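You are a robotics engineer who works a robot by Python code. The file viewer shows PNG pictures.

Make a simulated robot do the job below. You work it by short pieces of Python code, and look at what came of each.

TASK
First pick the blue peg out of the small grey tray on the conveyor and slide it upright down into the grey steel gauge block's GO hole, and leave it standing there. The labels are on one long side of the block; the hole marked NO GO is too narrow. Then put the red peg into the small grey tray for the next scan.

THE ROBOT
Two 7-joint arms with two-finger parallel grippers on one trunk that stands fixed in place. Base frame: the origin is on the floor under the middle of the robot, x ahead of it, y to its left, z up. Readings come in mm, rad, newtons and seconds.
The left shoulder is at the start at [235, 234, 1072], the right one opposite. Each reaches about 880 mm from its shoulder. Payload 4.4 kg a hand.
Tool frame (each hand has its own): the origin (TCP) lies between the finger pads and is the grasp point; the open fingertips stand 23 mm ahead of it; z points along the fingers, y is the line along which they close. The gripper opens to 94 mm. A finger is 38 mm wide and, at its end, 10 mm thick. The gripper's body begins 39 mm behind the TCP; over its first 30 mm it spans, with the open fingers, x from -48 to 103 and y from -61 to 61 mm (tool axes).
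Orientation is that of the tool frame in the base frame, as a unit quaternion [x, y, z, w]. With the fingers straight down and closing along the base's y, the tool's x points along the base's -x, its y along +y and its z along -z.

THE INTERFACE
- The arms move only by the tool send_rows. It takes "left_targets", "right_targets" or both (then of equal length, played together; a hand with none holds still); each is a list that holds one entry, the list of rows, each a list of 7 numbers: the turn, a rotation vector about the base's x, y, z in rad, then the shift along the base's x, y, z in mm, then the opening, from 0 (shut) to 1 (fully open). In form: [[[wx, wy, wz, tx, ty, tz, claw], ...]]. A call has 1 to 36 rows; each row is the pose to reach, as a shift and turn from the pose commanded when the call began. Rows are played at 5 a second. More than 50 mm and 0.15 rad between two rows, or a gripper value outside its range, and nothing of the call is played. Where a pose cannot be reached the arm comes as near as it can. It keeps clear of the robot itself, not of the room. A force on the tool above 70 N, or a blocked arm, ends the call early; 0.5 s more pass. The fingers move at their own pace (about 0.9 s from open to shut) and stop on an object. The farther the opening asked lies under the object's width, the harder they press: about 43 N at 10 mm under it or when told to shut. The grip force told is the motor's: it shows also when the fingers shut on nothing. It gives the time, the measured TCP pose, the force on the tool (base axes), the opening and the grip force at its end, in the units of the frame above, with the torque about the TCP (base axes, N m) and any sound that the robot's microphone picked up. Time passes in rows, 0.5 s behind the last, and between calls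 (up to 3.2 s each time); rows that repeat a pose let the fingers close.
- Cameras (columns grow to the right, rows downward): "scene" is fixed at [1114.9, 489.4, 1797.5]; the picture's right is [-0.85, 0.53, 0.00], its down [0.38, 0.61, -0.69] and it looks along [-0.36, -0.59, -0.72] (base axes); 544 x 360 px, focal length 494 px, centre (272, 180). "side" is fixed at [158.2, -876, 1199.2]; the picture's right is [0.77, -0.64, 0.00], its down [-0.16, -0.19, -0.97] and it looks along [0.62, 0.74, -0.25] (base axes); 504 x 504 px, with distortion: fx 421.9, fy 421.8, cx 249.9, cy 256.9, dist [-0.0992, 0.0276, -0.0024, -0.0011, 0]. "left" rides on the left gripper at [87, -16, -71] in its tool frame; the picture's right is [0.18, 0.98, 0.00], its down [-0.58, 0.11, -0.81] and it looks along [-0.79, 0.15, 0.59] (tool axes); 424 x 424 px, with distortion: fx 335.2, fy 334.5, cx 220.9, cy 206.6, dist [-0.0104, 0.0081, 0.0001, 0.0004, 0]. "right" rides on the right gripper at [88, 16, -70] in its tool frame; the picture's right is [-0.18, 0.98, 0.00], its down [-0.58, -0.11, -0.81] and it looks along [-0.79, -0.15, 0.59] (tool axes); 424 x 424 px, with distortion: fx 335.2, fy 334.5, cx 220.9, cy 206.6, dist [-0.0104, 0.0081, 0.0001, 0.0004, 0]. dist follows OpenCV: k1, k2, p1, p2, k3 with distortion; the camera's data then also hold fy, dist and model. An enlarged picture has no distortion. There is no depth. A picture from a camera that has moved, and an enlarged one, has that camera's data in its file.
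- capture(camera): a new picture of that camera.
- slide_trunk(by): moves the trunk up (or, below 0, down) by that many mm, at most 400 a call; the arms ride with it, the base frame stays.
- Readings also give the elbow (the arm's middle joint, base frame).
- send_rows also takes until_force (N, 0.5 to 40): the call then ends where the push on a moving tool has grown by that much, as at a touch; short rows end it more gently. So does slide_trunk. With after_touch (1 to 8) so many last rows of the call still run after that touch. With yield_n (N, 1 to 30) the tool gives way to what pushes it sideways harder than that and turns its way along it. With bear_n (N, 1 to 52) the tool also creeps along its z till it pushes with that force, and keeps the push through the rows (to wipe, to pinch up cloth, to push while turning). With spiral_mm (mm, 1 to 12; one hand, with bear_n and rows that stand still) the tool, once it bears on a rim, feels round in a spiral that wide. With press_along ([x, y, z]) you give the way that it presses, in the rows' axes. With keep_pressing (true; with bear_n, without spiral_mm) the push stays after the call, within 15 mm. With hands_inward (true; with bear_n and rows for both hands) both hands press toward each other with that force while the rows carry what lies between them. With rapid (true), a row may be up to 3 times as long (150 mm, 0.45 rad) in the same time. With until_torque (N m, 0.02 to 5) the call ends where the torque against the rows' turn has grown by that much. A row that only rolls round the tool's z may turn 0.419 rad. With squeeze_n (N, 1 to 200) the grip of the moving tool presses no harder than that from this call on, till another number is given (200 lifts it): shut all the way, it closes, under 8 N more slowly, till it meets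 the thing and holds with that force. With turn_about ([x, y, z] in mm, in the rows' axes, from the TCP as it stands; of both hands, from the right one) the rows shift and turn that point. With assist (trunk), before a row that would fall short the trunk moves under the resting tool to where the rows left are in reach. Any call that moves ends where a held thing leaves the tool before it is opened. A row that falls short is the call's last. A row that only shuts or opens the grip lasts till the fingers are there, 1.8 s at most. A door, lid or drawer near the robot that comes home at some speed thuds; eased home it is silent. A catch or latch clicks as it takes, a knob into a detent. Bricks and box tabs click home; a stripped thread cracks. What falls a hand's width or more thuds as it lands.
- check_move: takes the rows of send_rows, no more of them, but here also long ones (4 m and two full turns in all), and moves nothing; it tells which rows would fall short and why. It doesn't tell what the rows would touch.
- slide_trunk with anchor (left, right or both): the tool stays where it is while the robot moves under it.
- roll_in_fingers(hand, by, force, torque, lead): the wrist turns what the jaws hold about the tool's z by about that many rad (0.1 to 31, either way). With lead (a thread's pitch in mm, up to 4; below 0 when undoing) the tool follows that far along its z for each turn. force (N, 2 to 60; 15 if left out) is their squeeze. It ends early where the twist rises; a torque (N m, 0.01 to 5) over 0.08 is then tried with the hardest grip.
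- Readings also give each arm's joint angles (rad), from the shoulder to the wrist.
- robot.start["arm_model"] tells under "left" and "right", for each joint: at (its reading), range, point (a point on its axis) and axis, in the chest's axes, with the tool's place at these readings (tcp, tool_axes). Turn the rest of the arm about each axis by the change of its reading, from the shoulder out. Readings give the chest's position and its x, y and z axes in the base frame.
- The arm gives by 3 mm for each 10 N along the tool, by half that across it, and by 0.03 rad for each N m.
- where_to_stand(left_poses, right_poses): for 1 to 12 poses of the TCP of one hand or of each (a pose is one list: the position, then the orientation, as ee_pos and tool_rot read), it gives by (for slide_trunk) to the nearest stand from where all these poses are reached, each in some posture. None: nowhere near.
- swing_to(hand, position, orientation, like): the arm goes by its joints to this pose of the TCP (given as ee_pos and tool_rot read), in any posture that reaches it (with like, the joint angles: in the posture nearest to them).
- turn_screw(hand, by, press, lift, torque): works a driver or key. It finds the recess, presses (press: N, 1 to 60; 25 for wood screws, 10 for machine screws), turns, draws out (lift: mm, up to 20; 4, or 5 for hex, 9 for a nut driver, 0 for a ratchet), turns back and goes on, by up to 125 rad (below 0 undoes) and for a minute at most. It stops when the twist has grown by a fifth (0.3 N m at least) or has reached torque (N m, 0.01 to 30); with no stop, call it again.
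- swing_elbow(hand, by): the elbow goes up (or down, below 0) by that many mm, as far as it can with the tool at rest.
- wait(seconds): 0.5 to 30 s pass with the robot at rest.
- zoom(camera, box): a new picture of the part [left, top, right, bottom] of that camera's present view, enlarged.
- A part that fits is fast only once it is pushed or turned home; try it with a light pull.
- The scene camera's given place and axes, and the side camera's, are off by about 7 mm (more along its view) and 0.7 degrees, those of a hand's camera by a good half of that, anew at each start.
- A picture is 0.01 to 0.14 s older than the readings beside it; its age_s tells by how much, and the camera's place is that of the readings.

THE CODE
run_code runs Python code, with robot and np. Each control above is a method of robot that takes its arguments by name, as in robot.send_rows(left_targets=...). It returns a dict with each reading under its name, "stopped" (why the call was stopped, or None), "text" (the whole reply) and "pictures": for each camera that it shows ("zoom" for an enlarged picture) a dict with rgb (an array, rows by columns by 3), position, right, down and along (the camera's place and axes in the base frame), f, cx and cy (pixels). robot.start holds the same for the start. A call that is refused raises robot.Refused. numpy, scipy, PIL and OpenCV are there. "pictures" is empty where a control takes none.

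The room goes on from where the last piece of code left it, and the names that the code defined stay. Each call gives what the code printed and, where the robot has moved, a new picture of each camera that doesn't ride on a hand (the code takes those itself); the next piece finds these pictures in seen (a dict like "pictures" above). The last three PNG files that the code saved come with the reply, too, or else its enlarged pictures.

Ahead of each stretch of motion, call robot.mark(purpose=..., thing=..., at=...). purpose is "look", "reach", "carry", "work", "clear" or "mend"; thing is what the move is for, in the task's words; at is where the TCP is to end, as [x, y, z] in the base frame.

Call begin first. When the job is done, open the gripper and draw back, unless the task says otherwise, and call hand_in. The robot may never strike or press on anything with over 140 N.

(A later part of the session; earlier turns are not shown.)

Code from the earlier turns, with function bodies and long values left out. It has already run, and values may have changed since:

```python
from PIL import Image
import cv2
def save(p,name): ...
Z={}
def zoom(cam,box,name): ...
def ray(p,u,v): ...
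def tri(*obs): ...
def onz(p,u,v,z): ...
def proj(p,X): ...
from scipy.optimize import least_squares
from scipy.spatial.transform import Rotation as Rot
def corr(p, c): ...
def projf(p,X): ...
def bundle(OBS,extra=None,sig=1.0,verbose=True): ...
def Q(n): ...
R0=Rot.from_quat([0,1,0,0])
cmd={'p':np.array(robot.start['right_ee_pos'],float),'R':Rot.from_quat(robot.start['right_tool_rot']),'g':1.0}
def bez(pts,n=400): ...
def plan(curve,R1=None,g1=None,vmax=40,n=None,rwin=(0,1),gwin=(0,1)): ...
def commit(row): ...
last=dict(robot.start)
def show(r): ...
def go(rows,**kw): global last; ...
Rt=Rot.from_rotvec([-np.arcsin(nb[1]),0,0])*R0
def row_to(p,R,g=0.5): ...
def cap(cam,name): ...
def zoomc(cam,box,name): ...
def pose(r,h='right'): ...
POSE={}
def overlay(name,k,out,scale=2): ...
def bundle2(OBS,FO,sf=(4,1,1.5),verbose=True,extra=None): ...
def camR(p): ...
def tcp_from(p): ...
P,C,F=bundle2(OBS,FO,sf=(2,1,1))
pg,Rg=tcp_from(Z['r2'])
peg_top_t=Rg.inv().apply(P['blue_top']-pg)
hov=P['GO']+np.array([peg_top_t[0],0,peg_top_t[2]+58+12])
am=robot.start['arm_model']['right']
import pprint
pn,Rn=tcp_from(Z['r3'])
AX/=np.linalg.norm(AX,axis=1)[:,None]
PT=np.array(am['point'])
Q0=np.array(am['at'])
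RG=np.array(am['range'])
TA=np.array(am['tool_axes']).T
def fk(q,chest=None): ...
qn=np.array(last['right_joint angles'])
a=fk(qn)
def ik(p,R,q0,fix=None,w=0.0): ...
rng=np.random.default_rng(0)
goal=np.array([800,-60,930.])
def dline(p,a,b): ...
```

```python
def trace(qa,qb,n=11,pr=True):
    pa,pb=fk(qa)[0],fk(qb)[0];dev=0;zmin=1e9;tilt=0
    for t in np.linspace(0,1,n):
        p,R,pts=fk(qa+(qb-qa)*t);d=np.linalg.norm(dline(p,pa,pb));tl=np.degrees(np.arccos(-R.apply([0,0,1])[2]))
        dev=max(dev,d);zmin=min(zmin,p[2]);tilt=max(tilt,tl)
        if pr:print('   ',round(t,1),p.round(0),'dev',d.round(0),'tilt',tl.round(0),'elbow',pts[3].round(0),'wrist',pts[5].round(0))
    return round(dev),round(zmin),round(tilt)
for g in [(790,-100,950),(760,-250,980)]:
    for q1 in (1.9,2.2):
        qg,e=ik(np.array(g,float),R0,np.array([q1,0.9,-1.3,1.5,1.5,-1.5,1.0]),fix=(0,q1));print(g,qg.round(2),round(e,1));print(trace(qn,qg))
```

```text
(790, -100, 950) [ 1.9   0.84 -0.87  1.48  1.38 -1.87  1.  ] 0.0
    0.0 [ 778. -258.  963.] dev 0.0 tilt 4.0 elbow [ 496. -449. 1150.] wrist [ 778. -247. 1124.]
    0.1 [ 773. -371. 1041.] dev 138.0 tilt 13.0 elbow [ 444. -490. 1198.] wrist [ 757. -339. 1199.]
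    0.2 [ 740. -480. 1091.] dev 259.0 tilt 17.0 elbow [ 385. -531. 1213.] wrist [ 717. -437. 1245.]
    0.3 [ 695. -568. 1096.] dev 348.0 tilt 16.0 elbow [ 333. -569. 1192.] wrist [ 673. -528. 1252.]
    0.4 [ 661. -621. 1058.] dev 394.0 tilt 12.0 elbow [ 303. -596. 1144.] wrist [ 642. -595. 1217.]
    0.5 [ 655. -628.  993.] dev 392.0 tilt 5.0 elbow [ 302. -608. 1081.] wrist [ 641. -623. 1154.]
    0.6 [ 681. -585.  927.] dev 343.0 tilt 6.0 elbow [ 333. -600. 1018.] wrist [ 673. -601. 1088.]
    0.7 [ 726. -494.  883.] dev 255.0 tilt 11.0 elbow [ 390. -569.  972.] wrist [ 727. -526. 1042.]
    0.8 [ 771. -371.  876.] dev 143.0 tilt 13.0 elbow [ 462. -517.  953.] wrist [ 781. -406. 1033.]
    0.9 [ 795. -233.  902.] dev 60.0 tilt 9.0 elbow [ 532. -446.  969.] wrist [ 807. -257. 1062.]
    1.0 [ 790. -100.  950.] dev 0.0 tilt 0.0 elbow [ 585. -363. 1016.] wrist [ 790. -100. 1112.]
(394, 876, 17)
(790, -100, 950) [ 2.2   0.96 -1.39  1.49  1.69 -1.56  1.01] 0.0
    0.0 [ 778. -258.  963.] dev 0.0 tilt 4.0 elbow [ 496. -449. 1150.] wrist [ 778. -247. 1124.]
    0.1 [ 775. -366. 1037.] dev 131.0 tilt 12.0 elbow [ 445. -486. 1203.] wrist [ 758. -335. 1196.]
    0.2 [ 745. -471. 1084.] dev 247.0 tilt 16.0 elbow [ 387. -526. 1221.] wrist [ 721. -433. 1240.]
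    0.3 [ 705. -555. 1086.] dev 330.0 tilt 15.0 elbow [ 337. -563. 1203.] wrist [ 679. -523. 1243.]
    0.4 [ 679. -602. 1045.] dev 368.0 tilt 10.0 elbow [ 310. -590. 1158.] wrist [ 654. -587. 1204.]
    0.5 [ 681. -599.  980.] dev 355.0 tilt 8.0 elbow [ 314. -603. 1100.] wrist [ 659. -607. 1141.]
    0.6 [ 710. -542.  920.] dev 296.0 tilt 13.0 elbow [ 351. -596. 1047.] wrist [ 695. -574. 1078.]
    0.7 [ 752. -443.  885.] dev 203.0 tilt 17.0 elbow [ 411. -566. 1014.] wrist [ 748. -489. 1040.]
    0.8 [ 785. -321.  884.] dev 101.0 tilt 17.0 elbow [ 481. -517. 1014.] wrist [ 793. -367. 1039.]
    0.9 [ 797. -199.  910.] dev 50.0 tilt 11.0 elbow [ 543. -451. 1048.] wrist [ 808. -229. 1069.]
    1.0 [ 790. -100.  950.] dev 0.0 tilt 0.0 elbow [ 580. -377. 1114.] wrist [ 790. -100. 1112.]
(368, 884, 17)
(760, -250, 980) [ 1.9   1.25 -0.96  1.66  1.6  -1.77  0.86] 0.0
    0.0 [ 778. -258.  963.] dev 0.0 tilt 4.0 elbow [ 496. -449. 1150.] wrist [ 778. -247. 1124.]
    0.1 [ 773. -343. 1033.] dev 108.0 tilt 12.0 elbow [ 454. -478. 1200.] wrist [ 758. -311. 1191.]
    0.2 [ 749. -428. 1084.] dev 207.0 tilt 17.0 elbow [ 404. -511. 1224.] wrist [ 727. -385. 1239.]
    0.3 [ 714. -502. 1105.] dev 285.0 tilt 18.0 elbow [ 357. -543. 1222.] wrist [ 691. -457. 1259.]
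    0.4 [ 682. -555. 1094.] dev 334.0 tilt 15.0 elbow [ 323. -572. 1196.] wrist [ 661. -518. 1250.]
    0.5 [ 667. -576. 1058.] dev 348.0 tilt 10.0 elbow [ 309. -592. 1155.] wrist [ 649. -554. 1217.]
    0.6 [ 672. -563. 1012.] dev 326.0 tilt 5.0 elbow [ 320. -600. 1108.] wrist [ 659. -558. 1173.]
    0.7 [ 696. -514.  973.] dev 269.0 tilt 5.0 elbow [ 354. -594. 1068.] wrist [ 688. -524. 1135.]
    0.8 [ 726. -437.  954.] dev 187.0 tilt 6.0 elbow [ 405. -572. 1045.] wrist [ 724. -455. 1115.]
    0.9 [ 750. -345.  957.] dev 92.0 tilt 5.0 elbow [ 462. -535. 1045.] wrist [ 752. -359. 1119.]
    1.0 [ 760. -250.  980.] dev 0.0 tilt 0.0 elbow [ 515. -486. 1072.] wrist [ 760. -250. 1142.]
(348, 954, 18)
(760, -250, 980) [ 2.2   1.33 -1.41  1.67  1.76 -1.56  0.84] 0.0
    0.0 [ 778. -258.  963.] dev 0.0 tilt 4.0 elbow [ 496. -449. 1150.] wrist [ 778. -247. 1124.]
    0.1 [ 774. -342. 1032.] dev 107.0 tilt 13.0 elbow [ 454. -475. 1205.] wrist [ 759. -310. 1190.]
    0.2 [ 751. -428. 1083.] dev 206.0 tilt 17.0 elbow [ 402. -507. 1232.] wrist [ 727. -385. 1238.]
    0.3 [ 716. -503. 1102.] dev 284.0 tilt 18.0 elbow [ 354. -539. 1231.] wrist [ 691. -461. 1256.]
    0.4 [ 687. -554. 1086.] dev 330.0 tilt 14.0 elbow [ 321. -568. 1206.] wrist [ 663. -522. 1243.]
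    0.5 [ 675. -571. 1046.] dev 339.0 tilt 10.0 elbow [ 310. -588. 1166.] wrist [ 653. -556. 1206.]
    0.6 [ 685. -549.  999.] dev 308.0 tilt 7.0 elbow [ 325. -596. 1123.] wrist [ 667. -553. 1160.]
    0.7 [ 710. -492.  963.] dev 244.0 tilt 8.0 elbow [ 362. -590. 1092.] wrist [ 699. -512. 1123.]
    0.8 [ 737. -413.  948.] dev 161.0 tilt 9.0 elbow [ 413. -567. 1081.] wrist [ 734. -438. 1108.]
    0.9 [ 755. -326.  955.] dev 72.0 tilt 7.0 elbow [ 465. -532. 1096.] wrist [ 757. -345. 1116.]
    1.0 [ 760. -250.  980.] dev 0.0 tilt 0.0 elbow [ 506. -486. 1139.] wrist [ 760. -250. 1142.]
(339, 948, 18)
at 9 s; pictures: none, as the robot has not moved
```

```python
for A_ in [(650,-350,985),(625,-368,990),(610,-378,990)]:
    qa,e=ik(np.array(A_,float),R0,np.array([-0.86,2.05,1.57,1.95,1.8,-1.45,0.72]),w=1.0)
    print('A',A_,qa.round(2),round(e,1),robot.check_move(right_targets=[[row_to(A_,R0,0)]])['text'])
    for g in [(680,-320,990),(730,-250,985),(770,-150,975),(790,-90,960)]:
        for q1 in (2.0,2.2):
            qg,e=ik(np.array(g,float),R0,np.array([q1,1.3,-1.3,1.7,1.6,-1.5,0.9]),fix=(0,q1));print('   ',g,qg.round(2),round(e,1),trace(qa,qg,21,False))
```

```text
A (650, -350, 985) [-0.84  2.12  1.58  1.88  1.81 -1.51  0.74] 0.0 every row is in reach
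    (680, -320, 990) [ 2.    1.6  -1.17  1.93  1.77 -1.61  0.83] 0.0 (102, 972, 5)
    (680, -320, 990) [ 2.2   1.61 -1.42  1.94  1.8  -1.55  0.82] 0.0 (99, 967, 5)
    (730, -250, 985) [ 2.    1.35 -1.11  1.78  1.69 -1.68  0.92] 0.0 (131, 945, 10)
    (730, -250, 985) [ 2.2   1.38 -1.39  1.79  1.77 -1.56  0.9 ] 0.0 (121, 939, 12)
    (770, -150, 975) [ 2.    1.05 -1.04  1.6   1.57 -1.77  1.01] 0.0 (171, 902, 16)
    (770, -150, 975) [ 2.2   1.11 -1.36  1.61  1.72 -1.59  1.  ] 0.0 (153, 900, 19)
    (790, -90, 960) [ 2.    0.87 -1.02  1.47  1.48 -1.79  1.03] 0.0 (201, 866, 20)
    (790, -90, 960) [ 2.2   0.94 -1.35  1.47  1.69 -1.59  1.02] 0.0 (177, 867, 24)
A (625, -368, 990) [-0.84  2.03  1.59  1.95  1.82 -1.52  0.72] 0.0 every row is in reach
    (680, -320, 990) [ 2.    1.6  -1.17  1.93  1.77 -1.61  0.83] 0.0 (72, 967, 5)
    (680, -320, 990) [ 2.2   1.61 -1.42  1.94  1.8  -1.55  0.82] 0.0 (68, 963, 6)
    (730, -250, 985) [ 2.    1.35 -1.11  1.78  1.69 -1.68  0.92] 0.0 (103, 940, 11)
    (730, -250, 985) [ 2.2   1.38 -1.39  1.79  1.77 -1.56  0.9 ] 0.0 (93, 934, 13)
    (770, -150, 975) [ 2.    1.05 -1.04  1.6   1.57 -1.77  1.01] 0.0 (144, 899, 17)
    (770, -150, 975) [ 2.2   1.11 -1.36  1.61  1.72 -1.59  1.  ] 0.0 (127, 897, 20)
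    (790, -90, 960) [ 2.    0.87 -1.02  1.47  1.48 -1.79  1.03] 0.0 (174, 863, 21)
    (790, -90, 960) [ 2.2   0.94 -1.35  1.47  1.69 -1.59  1.02] 0.0 (152, 864, 25)
A (610, -378, 990) [-0.84  1.98  1.59  1.99  1.82 -1.52  0.71] 0.0 every row is in reach
    (680, -320, 990) [ 2.    1.6  -1.17  1.93  1.77 -1.61  0.83] 0.0 (58, 964, 6)
    (680, -320, 990) [ 2.2   1.61 -1.42  1.94  1.8  -1.55  0.82] 0.0 (54, 958, 7)
    (730, -250, 985) [ 2.    1.35 -1.11  1.78  1.69 -1.68  0.92] 0.0 (89, 937, 12)
    (730, -250, 985) [ 2.2   1.38 -1.39  1.79  1.77 -1.56  0.9 ] 0.0 (80, 931, 13)
    (770, -150, 975) [ 2.    1.05 -1.04  1.6   1.57 -1.77  1.01] 0.0 (131, 896, 18)
    (770, -150, 975) [ 2.2   1.11 -1.36  1.61  1.72 -1.59  1.  ] 0.0 (117, 893, 21)
    (790, -90, 960) [ 2.    0.87 -1.02  1.47  1.48 -1.79  1.03] 0.0 (161, 861, 22)
    (790, -90, 960) [ 2.2   0.94 -1.35  1.47  1.69 -1.59  1.02] 0.0 (148, 861, 26)
at 9 s; pictures: scene, side
```

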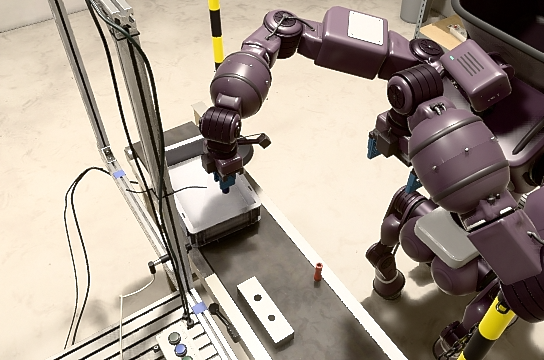

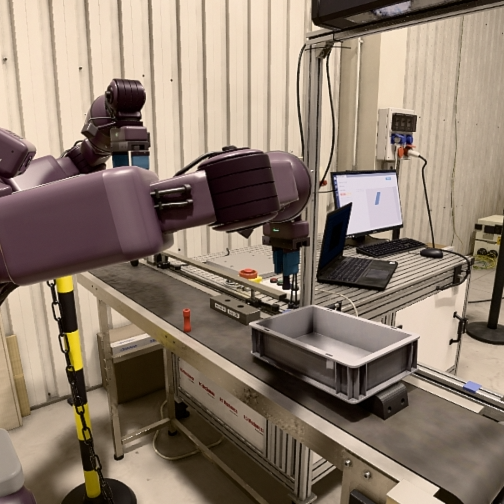

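```python
def go(rows,**kw):
    global last
    chk=robot.check_move(right_targets=[rows])['text']
    if 'every row is in reach' not in chk:
        print('NOT RUN:',chk);return None
    r=robot.send_rows(right_targets=[rows],**kw);last=r
    if r['stopped'] is None:commit(rows[-1])
    print('\n'.join(l for l in r['text'].split('\n') if not l.startswith('left_')));print('stopped:',r['stopped']);return r
A_=np.array([645,-352,1000.]);B_=np.array([700,-295,1000.])
robot.mark(purpose='mend',thing='blue peg',at=[float(v) for v in B_])
r=go(plan(bez([cmd['p'],A_]),R0,None,vmax=45))
if r:
    qa=np.array(r['right_joint angles'])
    qg,e=ik(B_,R0,np.array([2.15,1.5,-1.35,1.87,1.78,-1.57,0.85]),fix=(0,2.15))
    t=trace(qa,qg,11);print(qg.round(2),e,t)
    if t[0]<140 and t[1]>955:
        try:
            r=robot.swing_to(hand='right',position=[float(v) for v in B_],orientation=[0,1,0,0],like=[float(v) for v in qg]);last=r
            print(r['text']);cmd['p']=B_.copy();cmd['R']=R0
        except robot.Refused as ex:print('refused',ex)
```

```text
clock: 11.0
right_ee_pos: [642.8, -350.3, 999.7]
right_tool_rot: [0.0, 1.0, 0.001, 0.001]
right_force: [0.1, -1.0, -0.3]
right_torque: [-0.01, -0.01, 0.01]
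right_width: 17.3
right_finger_force: 42.8
right_joint angles: [-0.74, 2.094, 1.504, 1.897, 1.84, -1.522, 0.74]
right_elbow: [366.0, -562.8, 1167.5]
right joints allow a turn about the tool's z of: [2.269, -3.665]
trunk travel left (down, up): [-75.0, 313.0]
chest position: [184.7, -0.9, 1065.1]
chest axes: [[0.8019, 0.0, -0.5975], [0.0, 1.0, 0.0], [0.5975, 0.0, 0.8019]]
stopped: None
    0.0 [ 642. -352.  998.] dev 0.0 tilt 0.0 elbow [ 365. -562. 1168.] wrist [ 642. -352. 1160.]
    0.1 [ 638. -386. 1012.] dev 37.0 tilt 3.0 elbow [ 343. -570. 1177.] wrist [ 633. -380. 1174.]
    0.2 [ 633. -417. 1017.] dev 68.0 tilt 4.0 elbow [ 322. -580. 1173.] wrist [ 624. -410. 1179.]
    0.3 [ 629. -439. 1014.] dev 89.0 tilt 4.0 elbow [ 309. -590. 1160.] wrist [ 619. -435. 1176.]
    0.4 [ 630. -449. 1003.] dev 98.0 tilt 4.0 elbow [ 305. -597. 1140.] wrist [ 620. -452. 1165.]
    0.5 [ 637. -445.  989.] dev 94.0 tilt 5.0 elbow [ 314. -600. 1119.] wrist [ 628. -456. 1151.]
    0.6 [ 649. -427.  977.] dev 78.0 tilt 7.0 elbow [ 333. -598. 1101.] wrist [ 643. -445. 1138.]
    0.7 [ 664. -397.  970.] dev 58.0 tilt 8.0 elbow [ 362. -589. 1092.] wrist [ 661. -419. 1130.]
    0.8 [ 679. -361.  971.] dev 43.0 tilt 7.0 elbow [ 394. -575. 1095.] wrist [ 680. -382. 1132.]
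    0.9 [ 692. -325.  981.] dev 24.0 tilt 5.0 elbow [ 425. -557. 1113.] wrist [ 693. -338. 1143.]
    1.0 [ 700. -295. 1000.] dev 0.0 tilt 0.0 elbow [ 450. -535. 1144.] wrist [ 700. -295. 1162.]
[ 2.15  1.52 -1.31  1.87  1.79 -1.6   0.85] 2.9901514886555794e-13 (98, 970, 8)
refused it found no way there; nothing moved
at 11 s; pictures: scene, side
```

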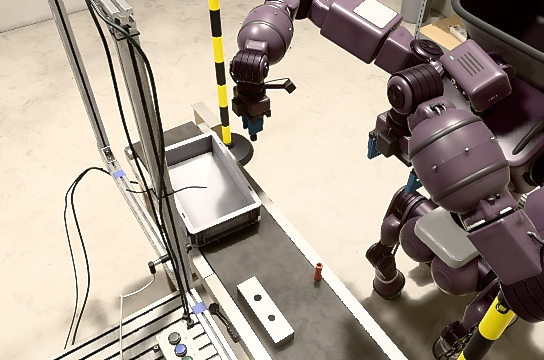

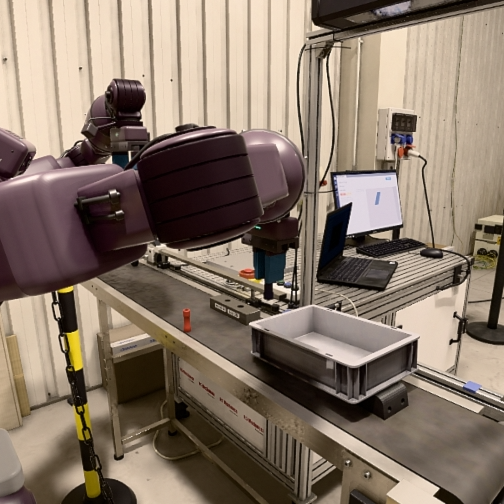

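```python
print(cmd['p'])
def chk(pts,R=R0,g=0):
    return robot.check_move(right_targets=[[row_to(p,R,g) for p in pts]])['text']
up=hov+[-20,-40,80]
print(chk([up,hov]))
for via in [(600,-385,990),(570,-400,990),(600,-385,950),(560,-400,950),(600,-385,1040),(560,-420,1040),(520,-400,1050),(520,-400,980)]:
    print(via,chk([via,(700,-280,980),up,hov])[:150])
```

```text
[ 645. -352. 1000.]
right hand would fall short: row 1, 2 (row 1: joint 2 at its end (1 is at the shoulder); short by 149.0 mm and 0.0 rad; another posture of the arm reaches the last pose; with assist the robot looks for a place from which the rows are in reach)
(600, -385, 990) right hand would fall short: row 3, 4 (row 3: joint 2 at its end (1 is at the shoulder); short by 153.0 mm and 0.0 rad; another posture of the arm rea
(570, -400, 990) right hand would fall short: row 3, 4 (row 3: joint 2 at its end (1 is at the shoulder); short by 150.0 mm and 0.0 rad; another posture of the arm rea
(600, -385, 950) right hand would fall short: row 3, 4 (row 3: joint 2 at its end (1 is at the shoulder); short by 153.0 mm and 0.0 rad; another posture of the arm rea
(560, -400, 950) right hand would fall short: row 3, 4 (row 3: joint 2 at its end (1 is at the shoulder); short by 150.0 mm and 0.0 rad; another posture of the arm rea
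(600, -385, 1040) right hand would fall short: row 3, 4 (row 3: joint 2 at its end (1 is at the shoulder); short by 150.0 mm and 0.0 rad; another posture of the arm rea
(560, -420, 1040) right hand would fall short: row 3, 4 (row 3: joint 2 at its end (1 is at the shoulder); short by 151.0 mm and 0.0 rad; another posture of the arm rea
(520, -400, 1050) right hand would fall short: row 3, 4 (row 3: joint 2 at its end (1 is at the shoulder); short by 151.0 mm and 0.0 rad; another posture of the arm rea
(520, -400, 980) right hand would fall short: row 3, 4 (row 3: joint 2 at its end (1 is at the shoulder); short by 151.0 mm and 0.0 rad; another posture of the arm rea
at 11 s; pictures: scene, side
```

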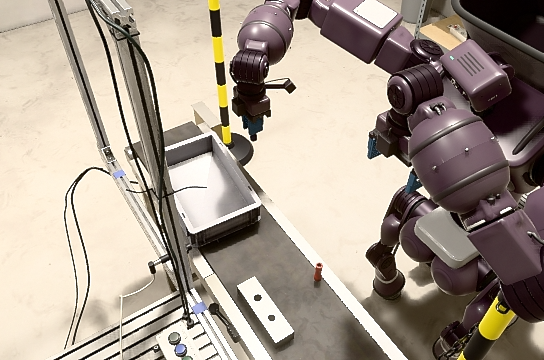

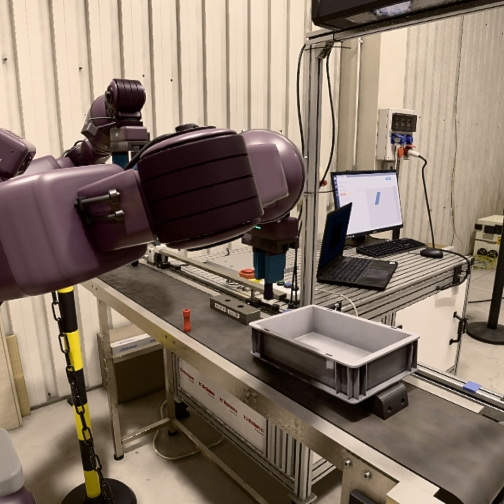

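```python
qa=np.array(last['right_joint angles']);done=False
for g,q1 in [((700,-295,1040),2.15),((690,-300,1030),1.9),((660,-330,1020),2.0),((660,-330,1020),1.6),((645,-352,1010),2.3),((690,-230,1060),2.2),((680,-180,1080),2.1)]:
    g=np.array(g,float)
    qg,e=ik(g,R0,np.array([q1,1.5,-1.3,1.87,1.78,-1.57,0.85]),fix=(0,q1));t=trace(qa,qg,21,False)
    print(g,qg.round(2),round(e,1),t)
    if e<1 and t[0]<150 and t[1]>960:
        try:
            robot.mark(purpose='mend',thing='blue peg',at=[float(v) for v in g])
            r=robot.swing_to(hand='right',position=[float(v) for v in g],orientation=[0,1,0,0],like=[float(v) for v in qg]);last=r
            print(r['text']);cmd['p']=g.copy();cmd['R']=R0;done=True;break
        except robot.Refused as ex:print('refused',ex)
```

```text
[ 700. -295. 1040.] [ 2.15  1.51 -1.21  1.84  1.81 -1.71  0.85] 0.0 (102, 996, 8)
refused it found no way there; nothing moved
[ 690. -300. 1030.] [ 1.9   1.49 -0.91  1.87  1.75 -1.8   0.88] 0.0 (106, 998, 6)
clock: 19.2
left_ee_pos: [576.4, 62.8, 1162.4]
left_tool_rot: [0.0, 1.0, 0.001, -0.001]
left_force: [-0.5, -0.5, -0.2]
left_torque: [0.0, -0.01, -0.01]
left_width: 93.8
left_finger_force: 0.0
left_joint angles: [2.304, 0.967, -0.85, 1.948, -1.129, 2.005, -1.496]
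left_elbow: [571.1, 372.0, 1167.0]
right_ee_pos: [687.7, -299.6, 1030.5]
right_tool_rot: [0.001, 1.0, 0.001, -0.002]
right_force: [0.0, 0.9, -0.9]
right_torque: [0.0, -0.01, 0.0]
right_width: 17.3
right_finger_force: 43.4
right_joint angles: [1.836, 1.47, -0.827, 1.871, 1.735, -1.827, 0.888]
right_elbow: [453.6, -537.2, 1099.8]
trunk travel left (down, up): [-75.0, 313.0]
chest position: [183.9, -0.3, 1067.0]
chest axes: [[0.804, 0.0, -0.5946], [0.0, 1.0, 0.0], [0.5946, 0.0, 0.804]]
at 19 s; pictures: scene, side
```

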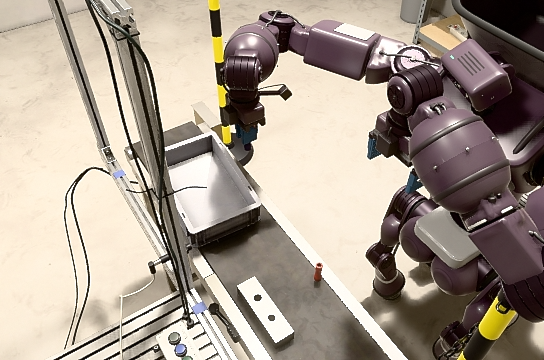

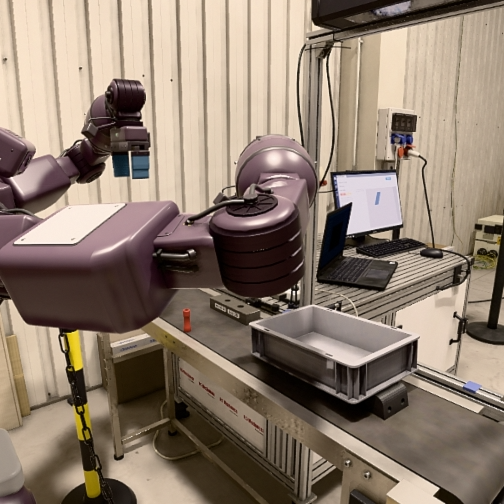

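```python
cv_=bez([cmd['p'],[740,-170,1010],[hov[0]-15,hov[1]-10,hov[2]+100],hov])
rows=plan(cv_,R0,None,vmax=45)
for r_ in rows:print((cmd['p']+r_[3:6]).round(0),end=' ')
robot.mark(purpose='carry',thing='blue peg',at=[float(v) for v in hov])
r=go(rows)
if r:
    zoomc('right',[150,10,290,150],'r4');zoomc('side',[205,265,275,335],'side4');zoomc('scene',[225,260,315,320],'scene4')
    print(tcp_from(Z['r4'])[0],tcp_from(Z['r4'])[1].as_quat(),cmd['p'])
```

```text
[ 692. -294. 1029.] [ 699. -278. 1026.] [ 709. -254. 1021.] [ 722. -224. 1014.] [ 738. -190. 1003.] [ 755. -155.  989.] [ 774. -120.  971.] [791. -89. 950.] [807. -63. 925.] [819. -45. 899.] [826. -35. 876.] [830. -32. 859.] [831. -31. 853.] clock: 22.9
right_ee_pos: [830.8, -30.7, 852.8]
right_tool_rot: [0.001, 1.0, 0.001, -0.002]
right_force: [0.4, 0.0, 0.9]
right_torque: [-0.01, 0.04, -0.02]
right_width: 17.3
right_finger_force: 43.1
right_joint angles: [1.977, 0.668, -1.173, 1.192, 1.41, -1.592, 0.948]
right_elbow: [604.4, -293.2, 1012.1]
right joints allow a turn about the tool's z of: [2.094, -3.84]
trunk travel left (down, up): [-75.0, 313.0]
chest position: [186.1, 0.4, 1065.6]
chest axes: [[0.8015, 0.0, -0.598], [0.0, 1.0, 0.0], [0.598, 0.0, 0.8015]]
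stopped: None
r4 (424, 424, 3) {'position': array([741.7, -13.4, 922.6]), 'right': array([0.1852, 0.9828, 0.0013]), 'down': array([ 0.5837, -0.111 ,  0.8043]), 'along': array([ 0.7906, -0.1482, -0.5942]), 'f': 1008.8, 'cx': 214.8, 'cy': 594.5, 'age_s': 0.038}
side4 (504, 504, 3) {'position': array([ 158.2, -876. , 1199.2]), 'right': array([ 0.7652, -0.6438,  0.    ]), 'down': array([-0.1606, -0.1908, -0.9684]), 'along': array([ 0.6235,  0.741 , -0.2494]), 'f': 3016.8, 'cx': 322.8, 'cy': -58.2, 'age_s': 0.015}
scene4 (360, 544, 3) {'position': array([1114.9,  489.4, 1797.5]), 'right': array([-0.851 ,  0.5252,  0.    ]), 'down': array([ 0.3779,  0.6123, -0.6945]), 'along': array([-0.3647, -0.591 , -0.7195]), 'f': 2967.3, 'cx': 284.0, 'cy': -480.0, 'age_s': 0.042}
[830.42339983 -29.82943851 852.85803364] [-9.19875245e-06  9.99999070e-01  4.95019677e-04 -1.27047122e-03] [830.74612985 -30.76606281 853.11463437]
at 23 s; pictures: scene, side, r4.png, side4.png, scene4.png
```

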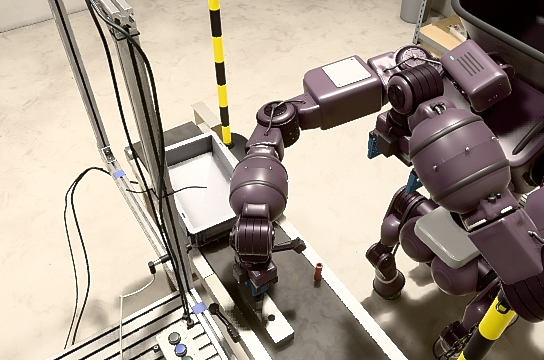

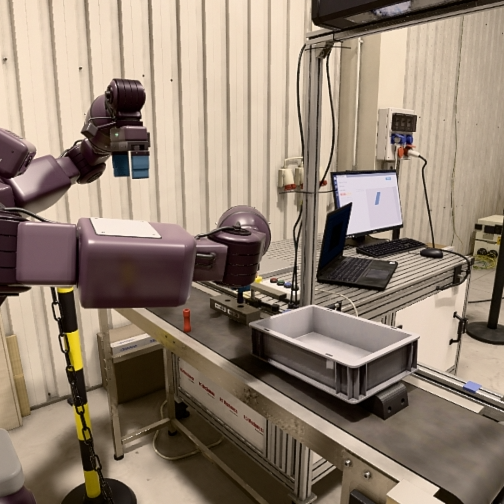

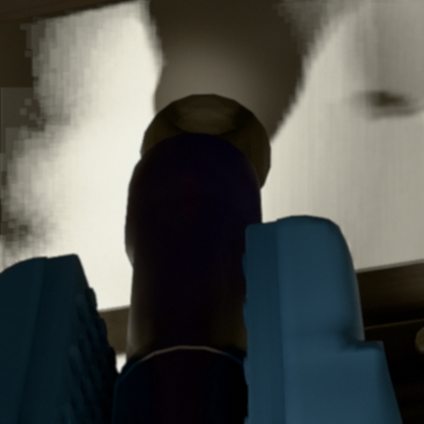

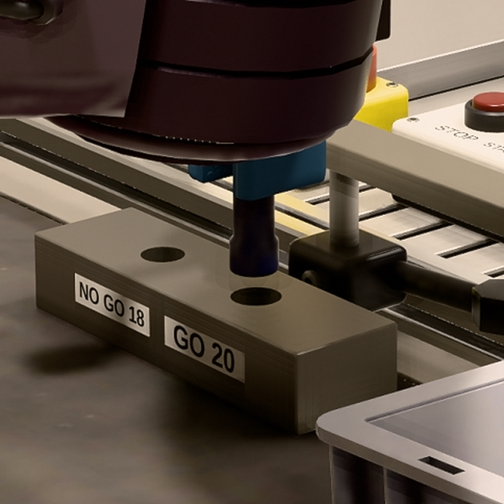

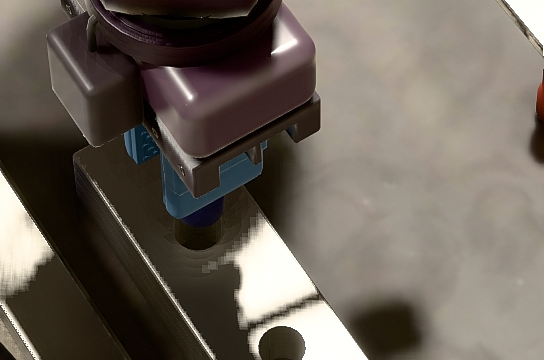

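```python
POSE[4]=(*tcp_from(Z['r4']),17.3)
zoomc('side',[222,282,258,318],'side4z');zoomc('left',[105,55,165,115],'l4');zoomc('scene',[243,282,273,306],'scene4z');zoomc('right',[180,30,255,105],'r4z')
def circ(c,r,n=(0,0,1),m=72):
    n=np.array(n,float);a=np.cross(n,[0,1,0]);a/=np.linalg.norm(a);b=np.cross(n,a);t=np.linspace(0,2*np.pi,m)
    return np.array(c)+r*(np.cos(t)[:,None]*a+np.sin(t)[:,None]*b)
def ov(name,curves,gamma=0.5,size=560,box=None):
    im=np.asarray(Z[name]['rgb']).astype(np.uint8);s=size/im.shape[0]
    im=cv2.resize(im,None,fx=s,fy=s,interpolation=cv2.INTER_CUBIC);im=(255*(im/255.)**gamma).astype(np.uint8).copy();q=Q(name)
    for c,col in curves:
        for X in c:
            u,v=(projf(q,X)+0.5)*s-0.5;cv2.circle(im,(int(round(u)),int(round(v))),1,col,-1)
    return im
p4,R4,_=POSE[4]
foot=p4+R4.apply(peg_top_t+[0,0,58]);print(foot,P['GO'])
cs=[(circ(P['GO'],10,m=40),(255,0,0)),(circ(foot,9.4,m=40),(0,255,0)),(circ(foot+[0,0,15],9.4,m=40),(255,255,0))]
Image.fromarray(np.hstack([ov('side4z',cs),ov('r4z',cs,0.4)])).save('a.png')
Image.fromarray(np.hstack([ov('l4',cs),ov('scene4z',cs)])).save('b.png')
```

```text
side4z (504, 504, 3) {'position': array([ 158.2, -876. , 1199.2]), 'right': array([ 0.7652, -0.6438,  0.    ]), 'down': array([-0.1606, -0.1908, -0.9684]), 'along': array([ 0.6235,  0.741 , -0.2494]), 'f': 5880.6, 'cx': 390.1, 'cy': -350.7, 'age_s': 0.015}
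l4 (424, 424, 3) {'position': array([ 488.5,   45.3, 1233.5]), 'right': array([-1.843e-01,  9.829e-01,  2.000e-04]), 'down': array([0.5805, 0.1086, 0.807 ]), 'along': array([ 0.7931,  0.1488, -0.5906]), 'f': 2348.7, 'cx': 815.3, 'cy': 1067.6, 'age_s': 0.04}
scene4z (360, 544, 3) {'position': array([1114.9,  489.4, 1797.5]), 'right': array([-0.851 ,  0.5252,  0.    ]), 'down': array([ 0.3779,  0.6123, -0.6945]), 'along': array([-0.3647, -0.591 , -0.7195]), 'f': 7418.2, 'cx': 482.0, 'cy': -1530.0, 'age_s': 0.042}
r4z (424, 424, 3) {'position': array([741.7, -13.4, 922.6]), 'right': array([0.1852, 0.9828, 0.0013]), 'down': array([ 0.5837, -0.111 ,  0.8043]), 'along': array([ 0.7906, -0.1482, -0.5942]), 'f': 1883.2, 'cx': 231.3, 'cy': 996.5, 'age_s': 0.038}
[825.75457307 -30.41902643 792.61713361] [826.23037454 -30.76606281 780.86267879]
at 23 s; pictures: r4z.png, a.png, b.png
```

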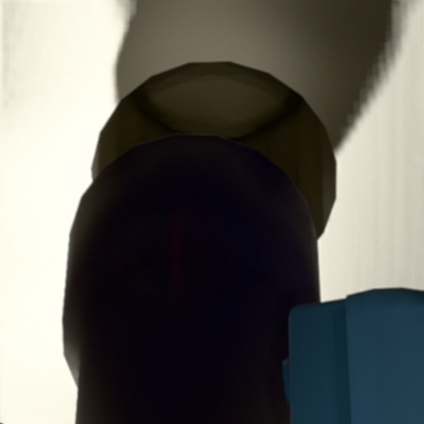

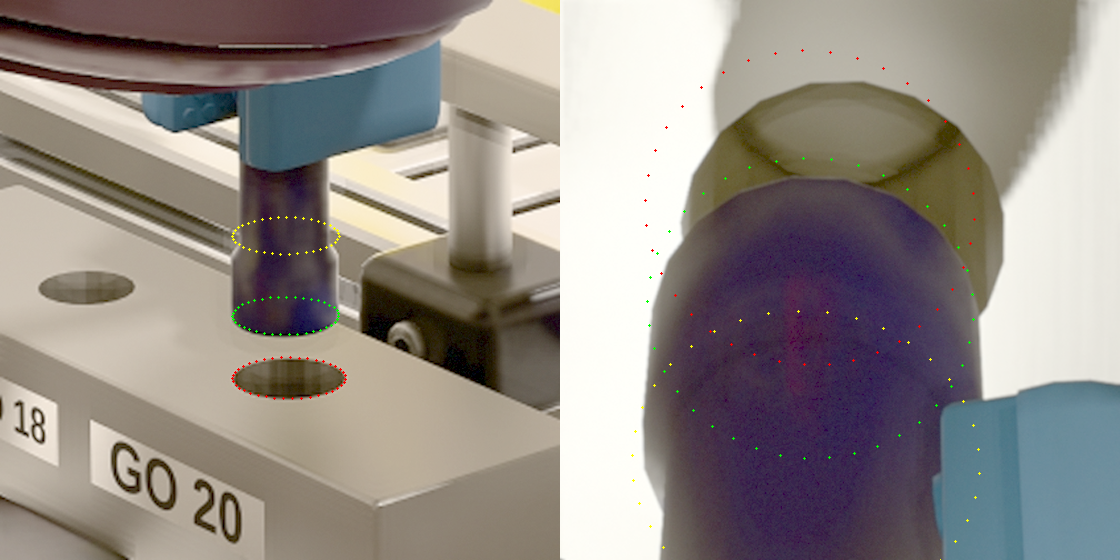

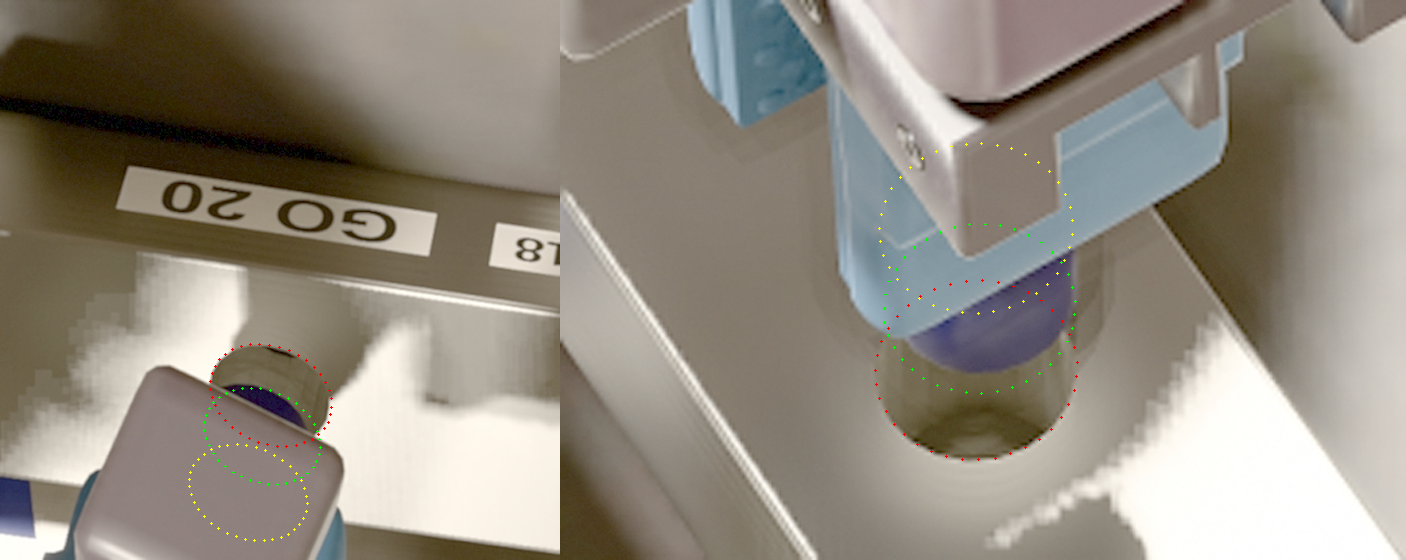

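```python
dx,dy=1.9,1.05
zs=[2,4.5,7,9,11,13,15,18,22,26,30,34,38,41,43,45,47]
rows=[[0,0,0,dx*min(1,(i+1)/2),dy*min(1,(i+1)/2),-z,0.0] for i,z in enumerate(zs)]
robot.mark(purpose='carry',thing='blue peg',at=[float(v) for v in cmd['p']+[dx,dy,-45]])
r=go(rows,until_force=6)
if r:
    zoomc('right',[150,10,290,150],'r5');zoomc('side',[212,275,268,331],'side5');zoomc('scene',[225,260,315,320],'scene5')
    print(tcp_from(Z['r5'])[0],tcp_from(Z['r5'])[1].as_quat(),cmd['p'])
```

```text
clock: 25.1
right_ee_pos: [832.5, -30.1, 842.8]
right_tool_rot: [0.001, 1.0, 0.001, -0.001]
right_force: [-0.4, 0.0, -0.7]
right_torque: [0.02, 0.01, 0.02]
right_width: 17.3
right_finger_force: 43.3
right_joint angles: [1.963, 0.653, -1.173, 1.168, 1.396, -1.576, 0.935]
right_elbow: [600.5, -289.9, 1006.6]
right joints allow a turn about the tool's z of: [2.094, -3.84]
trunk travel left (down, up): [-75.0, 313.0]
chest position: [185.6, 0.4, 1065.8]
chest axes: [[0.802, 0.0, -0.5973], [0.0, 1.0, 0.0], [0.5973, 0.0, 0.802]]
stopped in row 9 (right hand): the force on the tool changed by as much as was asked; the commanded pose now lies on the row's line, as far along as the tool got
stopped: stopped in row 9 (right hand): the force on the tool changed by as much as was asked; the commanded pose now lies on the row's line, as far along as the tool got
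r5 (424, 424, 3) {'position': array([744.7, -12.6, 910.5]), 'right': array([0.1871, 0.9823, 0.0011]), 'down': array([ 0.5823, -0.1118,  0.8053]), 'along': array([ 0.7912, -0.15  , -0.5929]), 'f': 1008.8, 'cx': 214.8, 'cy': 594.5, 'age_s': 0.026}
side5 (504, 504, 3) {'position': array([ 158.2, -876. , 1199.2]), 'right': array([ 0.7652, -0.6438,  0.    ]), 'down': array([-0.1606, -0.1908, -0.9684]), 'along': array([ 0.6235,  0.741 , -0.2494]), 'f': 3768.7, 'cx': 340.8, 'cy': -161.6, 'age_s': 0.036}
scene5 (360, 544, 3) {'position': array([1114.9,  489.4, 1797.5]), 'right': array([-0.851 ,  0.5252,  0.    ]), 'down': array([ 0.3779,  0.6123, -0.6945]), 'along': array([-0.3647, -0.591 , -0.7195]), 'f': 2967.3, 'cx': 284.0, 'cy': -480.0, 'age_s': 0.03}
[833.49742993 -29.2354889  840.90124321] [ 9.69778249e-04  9.99999366e-01  2.64835484e-04 -5.06373501e-04] [830.74612985 -30.76606281 853.11463437]
at 25 s; pictures: scene, side, r5.png, side5.png, scene5.png
```

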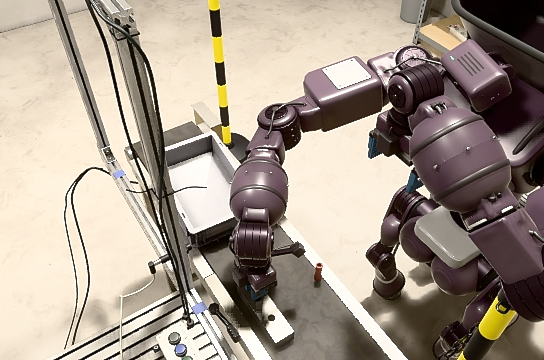

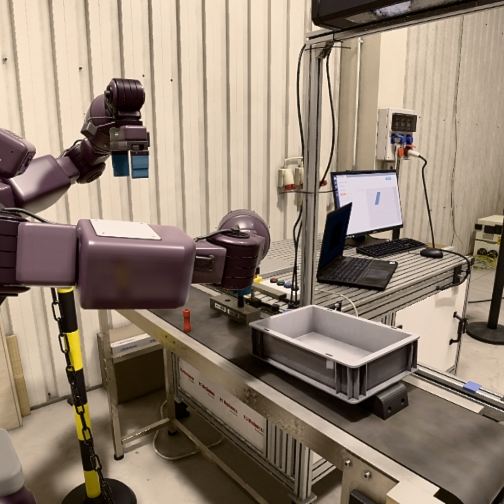

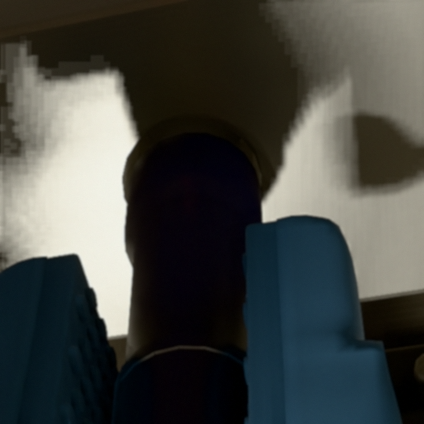

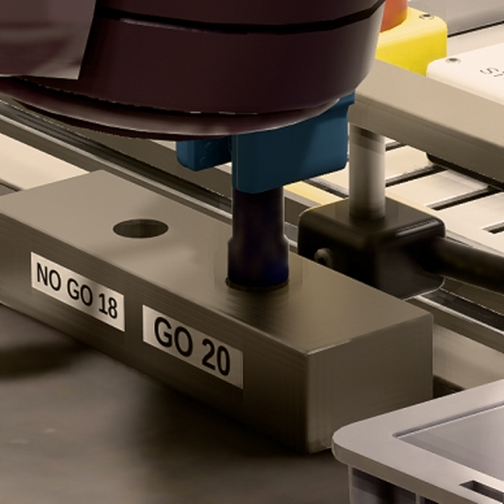

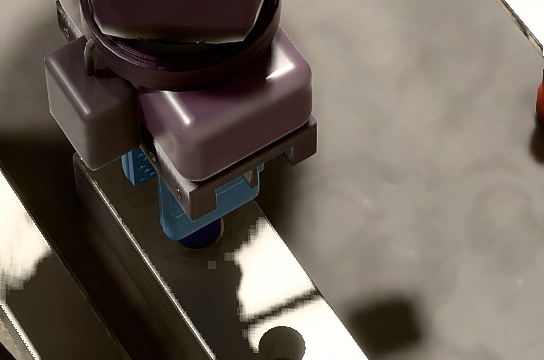

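```python
POSE[5]=(*tcp_from(Z['r5']),17.3)
zoomc('side',[222,282,258,318],'side5z');zoomc('left',[105,55,165,115],'l5');zoomc('scene',[243,282,273,306],'scene5z');zoomc('right',[180,30,255,105],'r5z')
cs=[]
Image.fromarray(np.hstack([ov('side5z',cs),ov('r5z',cs,0.4)])).save('a.png')
Image.fromarray(np.hstack([ov('l5',cs),ov('scene5z',cs)])).save('b.png')
print(tcp_from(Z['r5z'])[0])
```

```text
side5z (504, 504, 3) {'position': array([ 158.2, -876. , 1199.2]), 'right': array([ 0.7652, -0.6438,  0.    ]), 'down': array([-0.1606, -0.1908, -0.9684]), 'along': array([ 0.6235,  0.741 , -0.2494]), 'f': 5880.6, 'cx': 390.1, 'cy': -350.7, 'age_s': 0.036}
l5 (424, 424, 3) {'position': array([ 488.9,   45.5, 1235.2]), 'right': array([-0.184 ,  0.9829, -0.0016]), 'down': array([0.58  , 0.1098, 0.8072]), 'along': array([ 0.7936,  0.1476, -0.5903]), 'f': 2348.7, 'cx': 815.3, 'cy': 1067.6, 'age_s': 0.028}
scene5z (360, 544, 3) {'position': array([1114.9,  489.4, 1797.5]), 'right': array([-0.851 ,  0.5252,  0.    ]), 'down': array([ 0.3779,  0.6123, -0.6945]), 'along': array([-0.3647, -0.591 , -0.7195]), 'f': 7418.2, 'cx': 482.0, 'cy': -1530.0, 'age_s': 0.03}
r5z (424, 424, 3) {'position': array([744.7, -12.6, 910.5]), 'right': array([0.1871, 0.9823, 0.0011]), 'down': array([ 0.5823, -0.1118,  0.8053]), 'along': array([ 0.7912, -0.15  , -0.5929]), 'f': 1883.2, 'cx': 231.3, 'cy': 996.5, 'age_s': 0.026}
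[833.49742993 -29.2354889  840.90124321]
at 25 s; pictures: r5z.png, a.png, b.png
```

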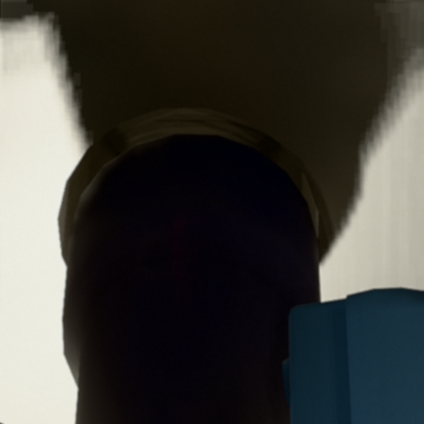

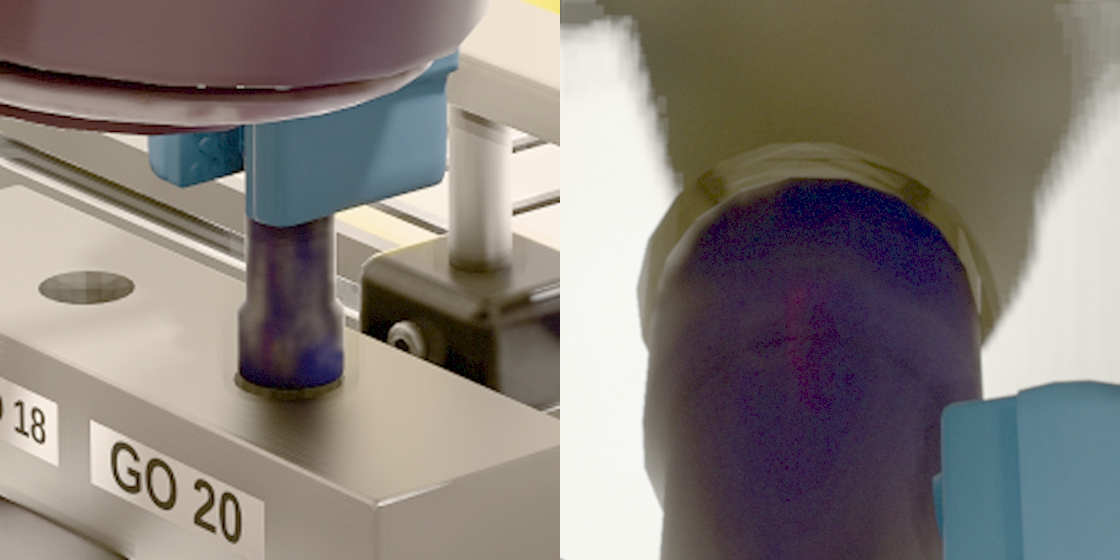

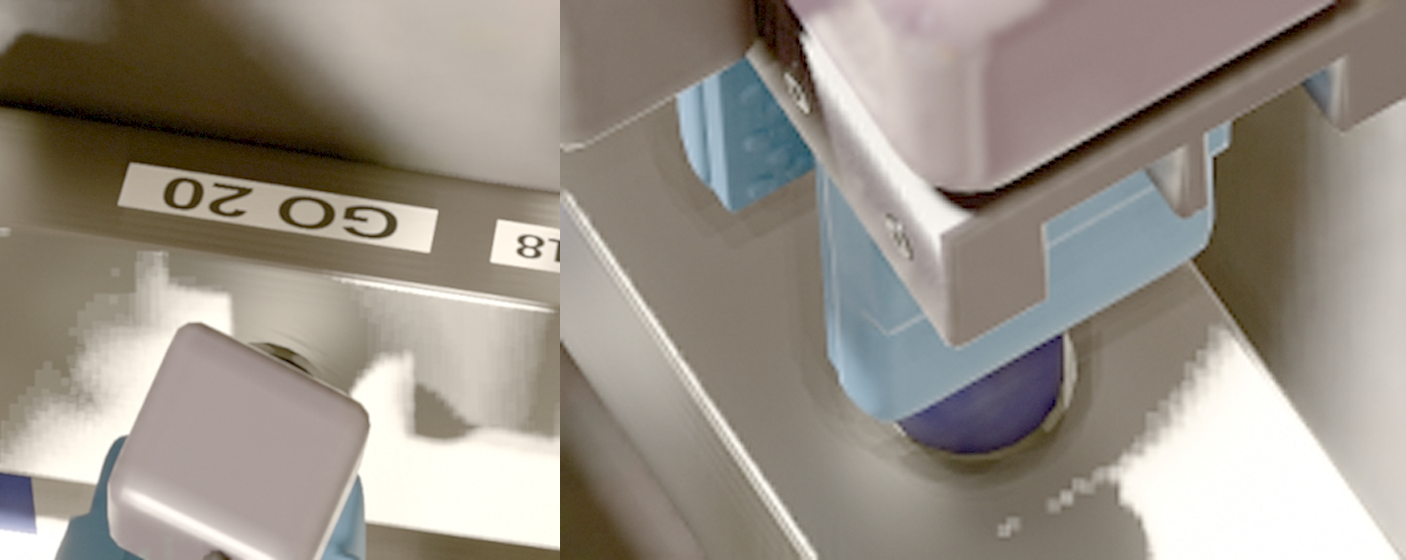

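```python
cmd['p']=np.array([cmd['p'][0]+dx,cmd['p'][1]+dy,841.0])
robot.mark(purpose='work',thing='blue peg',at=[831.7,-29.8,808.0])
rows=[[0,0,0,-1.0,-0.1,0,0.0]]*3
try:
    r=go(rows,bear_n=8,spiral_mm=2.5)
except robot.Refused as ex:
    print('refused',ex);r=None
if r:
    zoomc('right',[150,10,290,150],'r6');zoomc('side',[212,275,268,331],'side6');zoomc('scene',[225,260,315,320],'scene6')
    print(tcp_from(Z['r6'])[0],tcp_from(Z['r6'])[1].as_quat(),cmd['p'])
```

```text
clock: 43.6
right_ee_pos: [831.6, -29.3, 816.3]
right_tool_rot: [0.0, 1.0, -0.005, -0.001]
right_force: [3.4, 2.9, 5.7]
right_mean force: [-0.52, -1.83, 6.97]
right_torque: [0.15, -0.14, 0.01]
right_width: 17.3
right_finger_force: 43.2
right_joint angles: [1.911, 0.625, -1.138, 1.15, 1.326, -1.58, 0.922]
right_elbow: [599.5, -284.3, 985.6]
right joints allow a turn about the tool's z of: [2.094, -3.84]
the right tool went since the first touch: [0.2, 0.4, -0.7]
trunk travel left (down, up): [-75.0, 313.0]
chest position: [185.8, 0.5, 1065.6]
chest axes: [[0.8016, 0.0, -0.5979], [-0.0001, 1.0, -0.0001], [0.5979, 0.0002, 0.8016]]
stopped: None
r6 (424, 424, 3) {'position': array([744.7, -12.3, 884.1]), 'right': array([ 0.1835,  0.983 , -0.0119]), 'down': array([ 0.5824, -0.099 ,  0.8068]), 'along': array([ 0.7919, -0.1549, -0.5907]), 'f': 1008.8, 'cx': 214.8, 'cy': 594.5, 'age_s': 0.031}
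side6 (504, 504, 3) {'position': array([ 158.2, -876. , 1199.2]), 'right': array([ 0.7652, -0.6438,  0.    ]), 'down': array([-0.1606, -0.1908, -0.9684]), 'along': array([ 0.6235,  0.741 , -0.2494]), 'f': 3768.7, 'cx': 340.8, 'cy': -161.6, 'age_s': 0.041}
scene6 (360, 544, 3) {'position': array([1114.9,  489.4, 1797.5]), 'right': array([-0.851 ,  0.5252,  0.    ]), 'down': array([ 0.3779,  0.6123, -0.6945]), 'along': array([-0.3647, -0.591 , -0.7195]), 'f': 2967.3, 'cx': 284.0, 'cy': -480.0, 'age_s': 0.035}
[833.57783812 -29.52847948 814.7485805 ] [-8.67030499e-04  9.99979353e-01 -6.35645824e-03 -3.70216215e-04] [831.64612985 -29.81606281 841.        ]
at 44 s; pictures: scene, side, r6.png, side6.png, scene6.png
```

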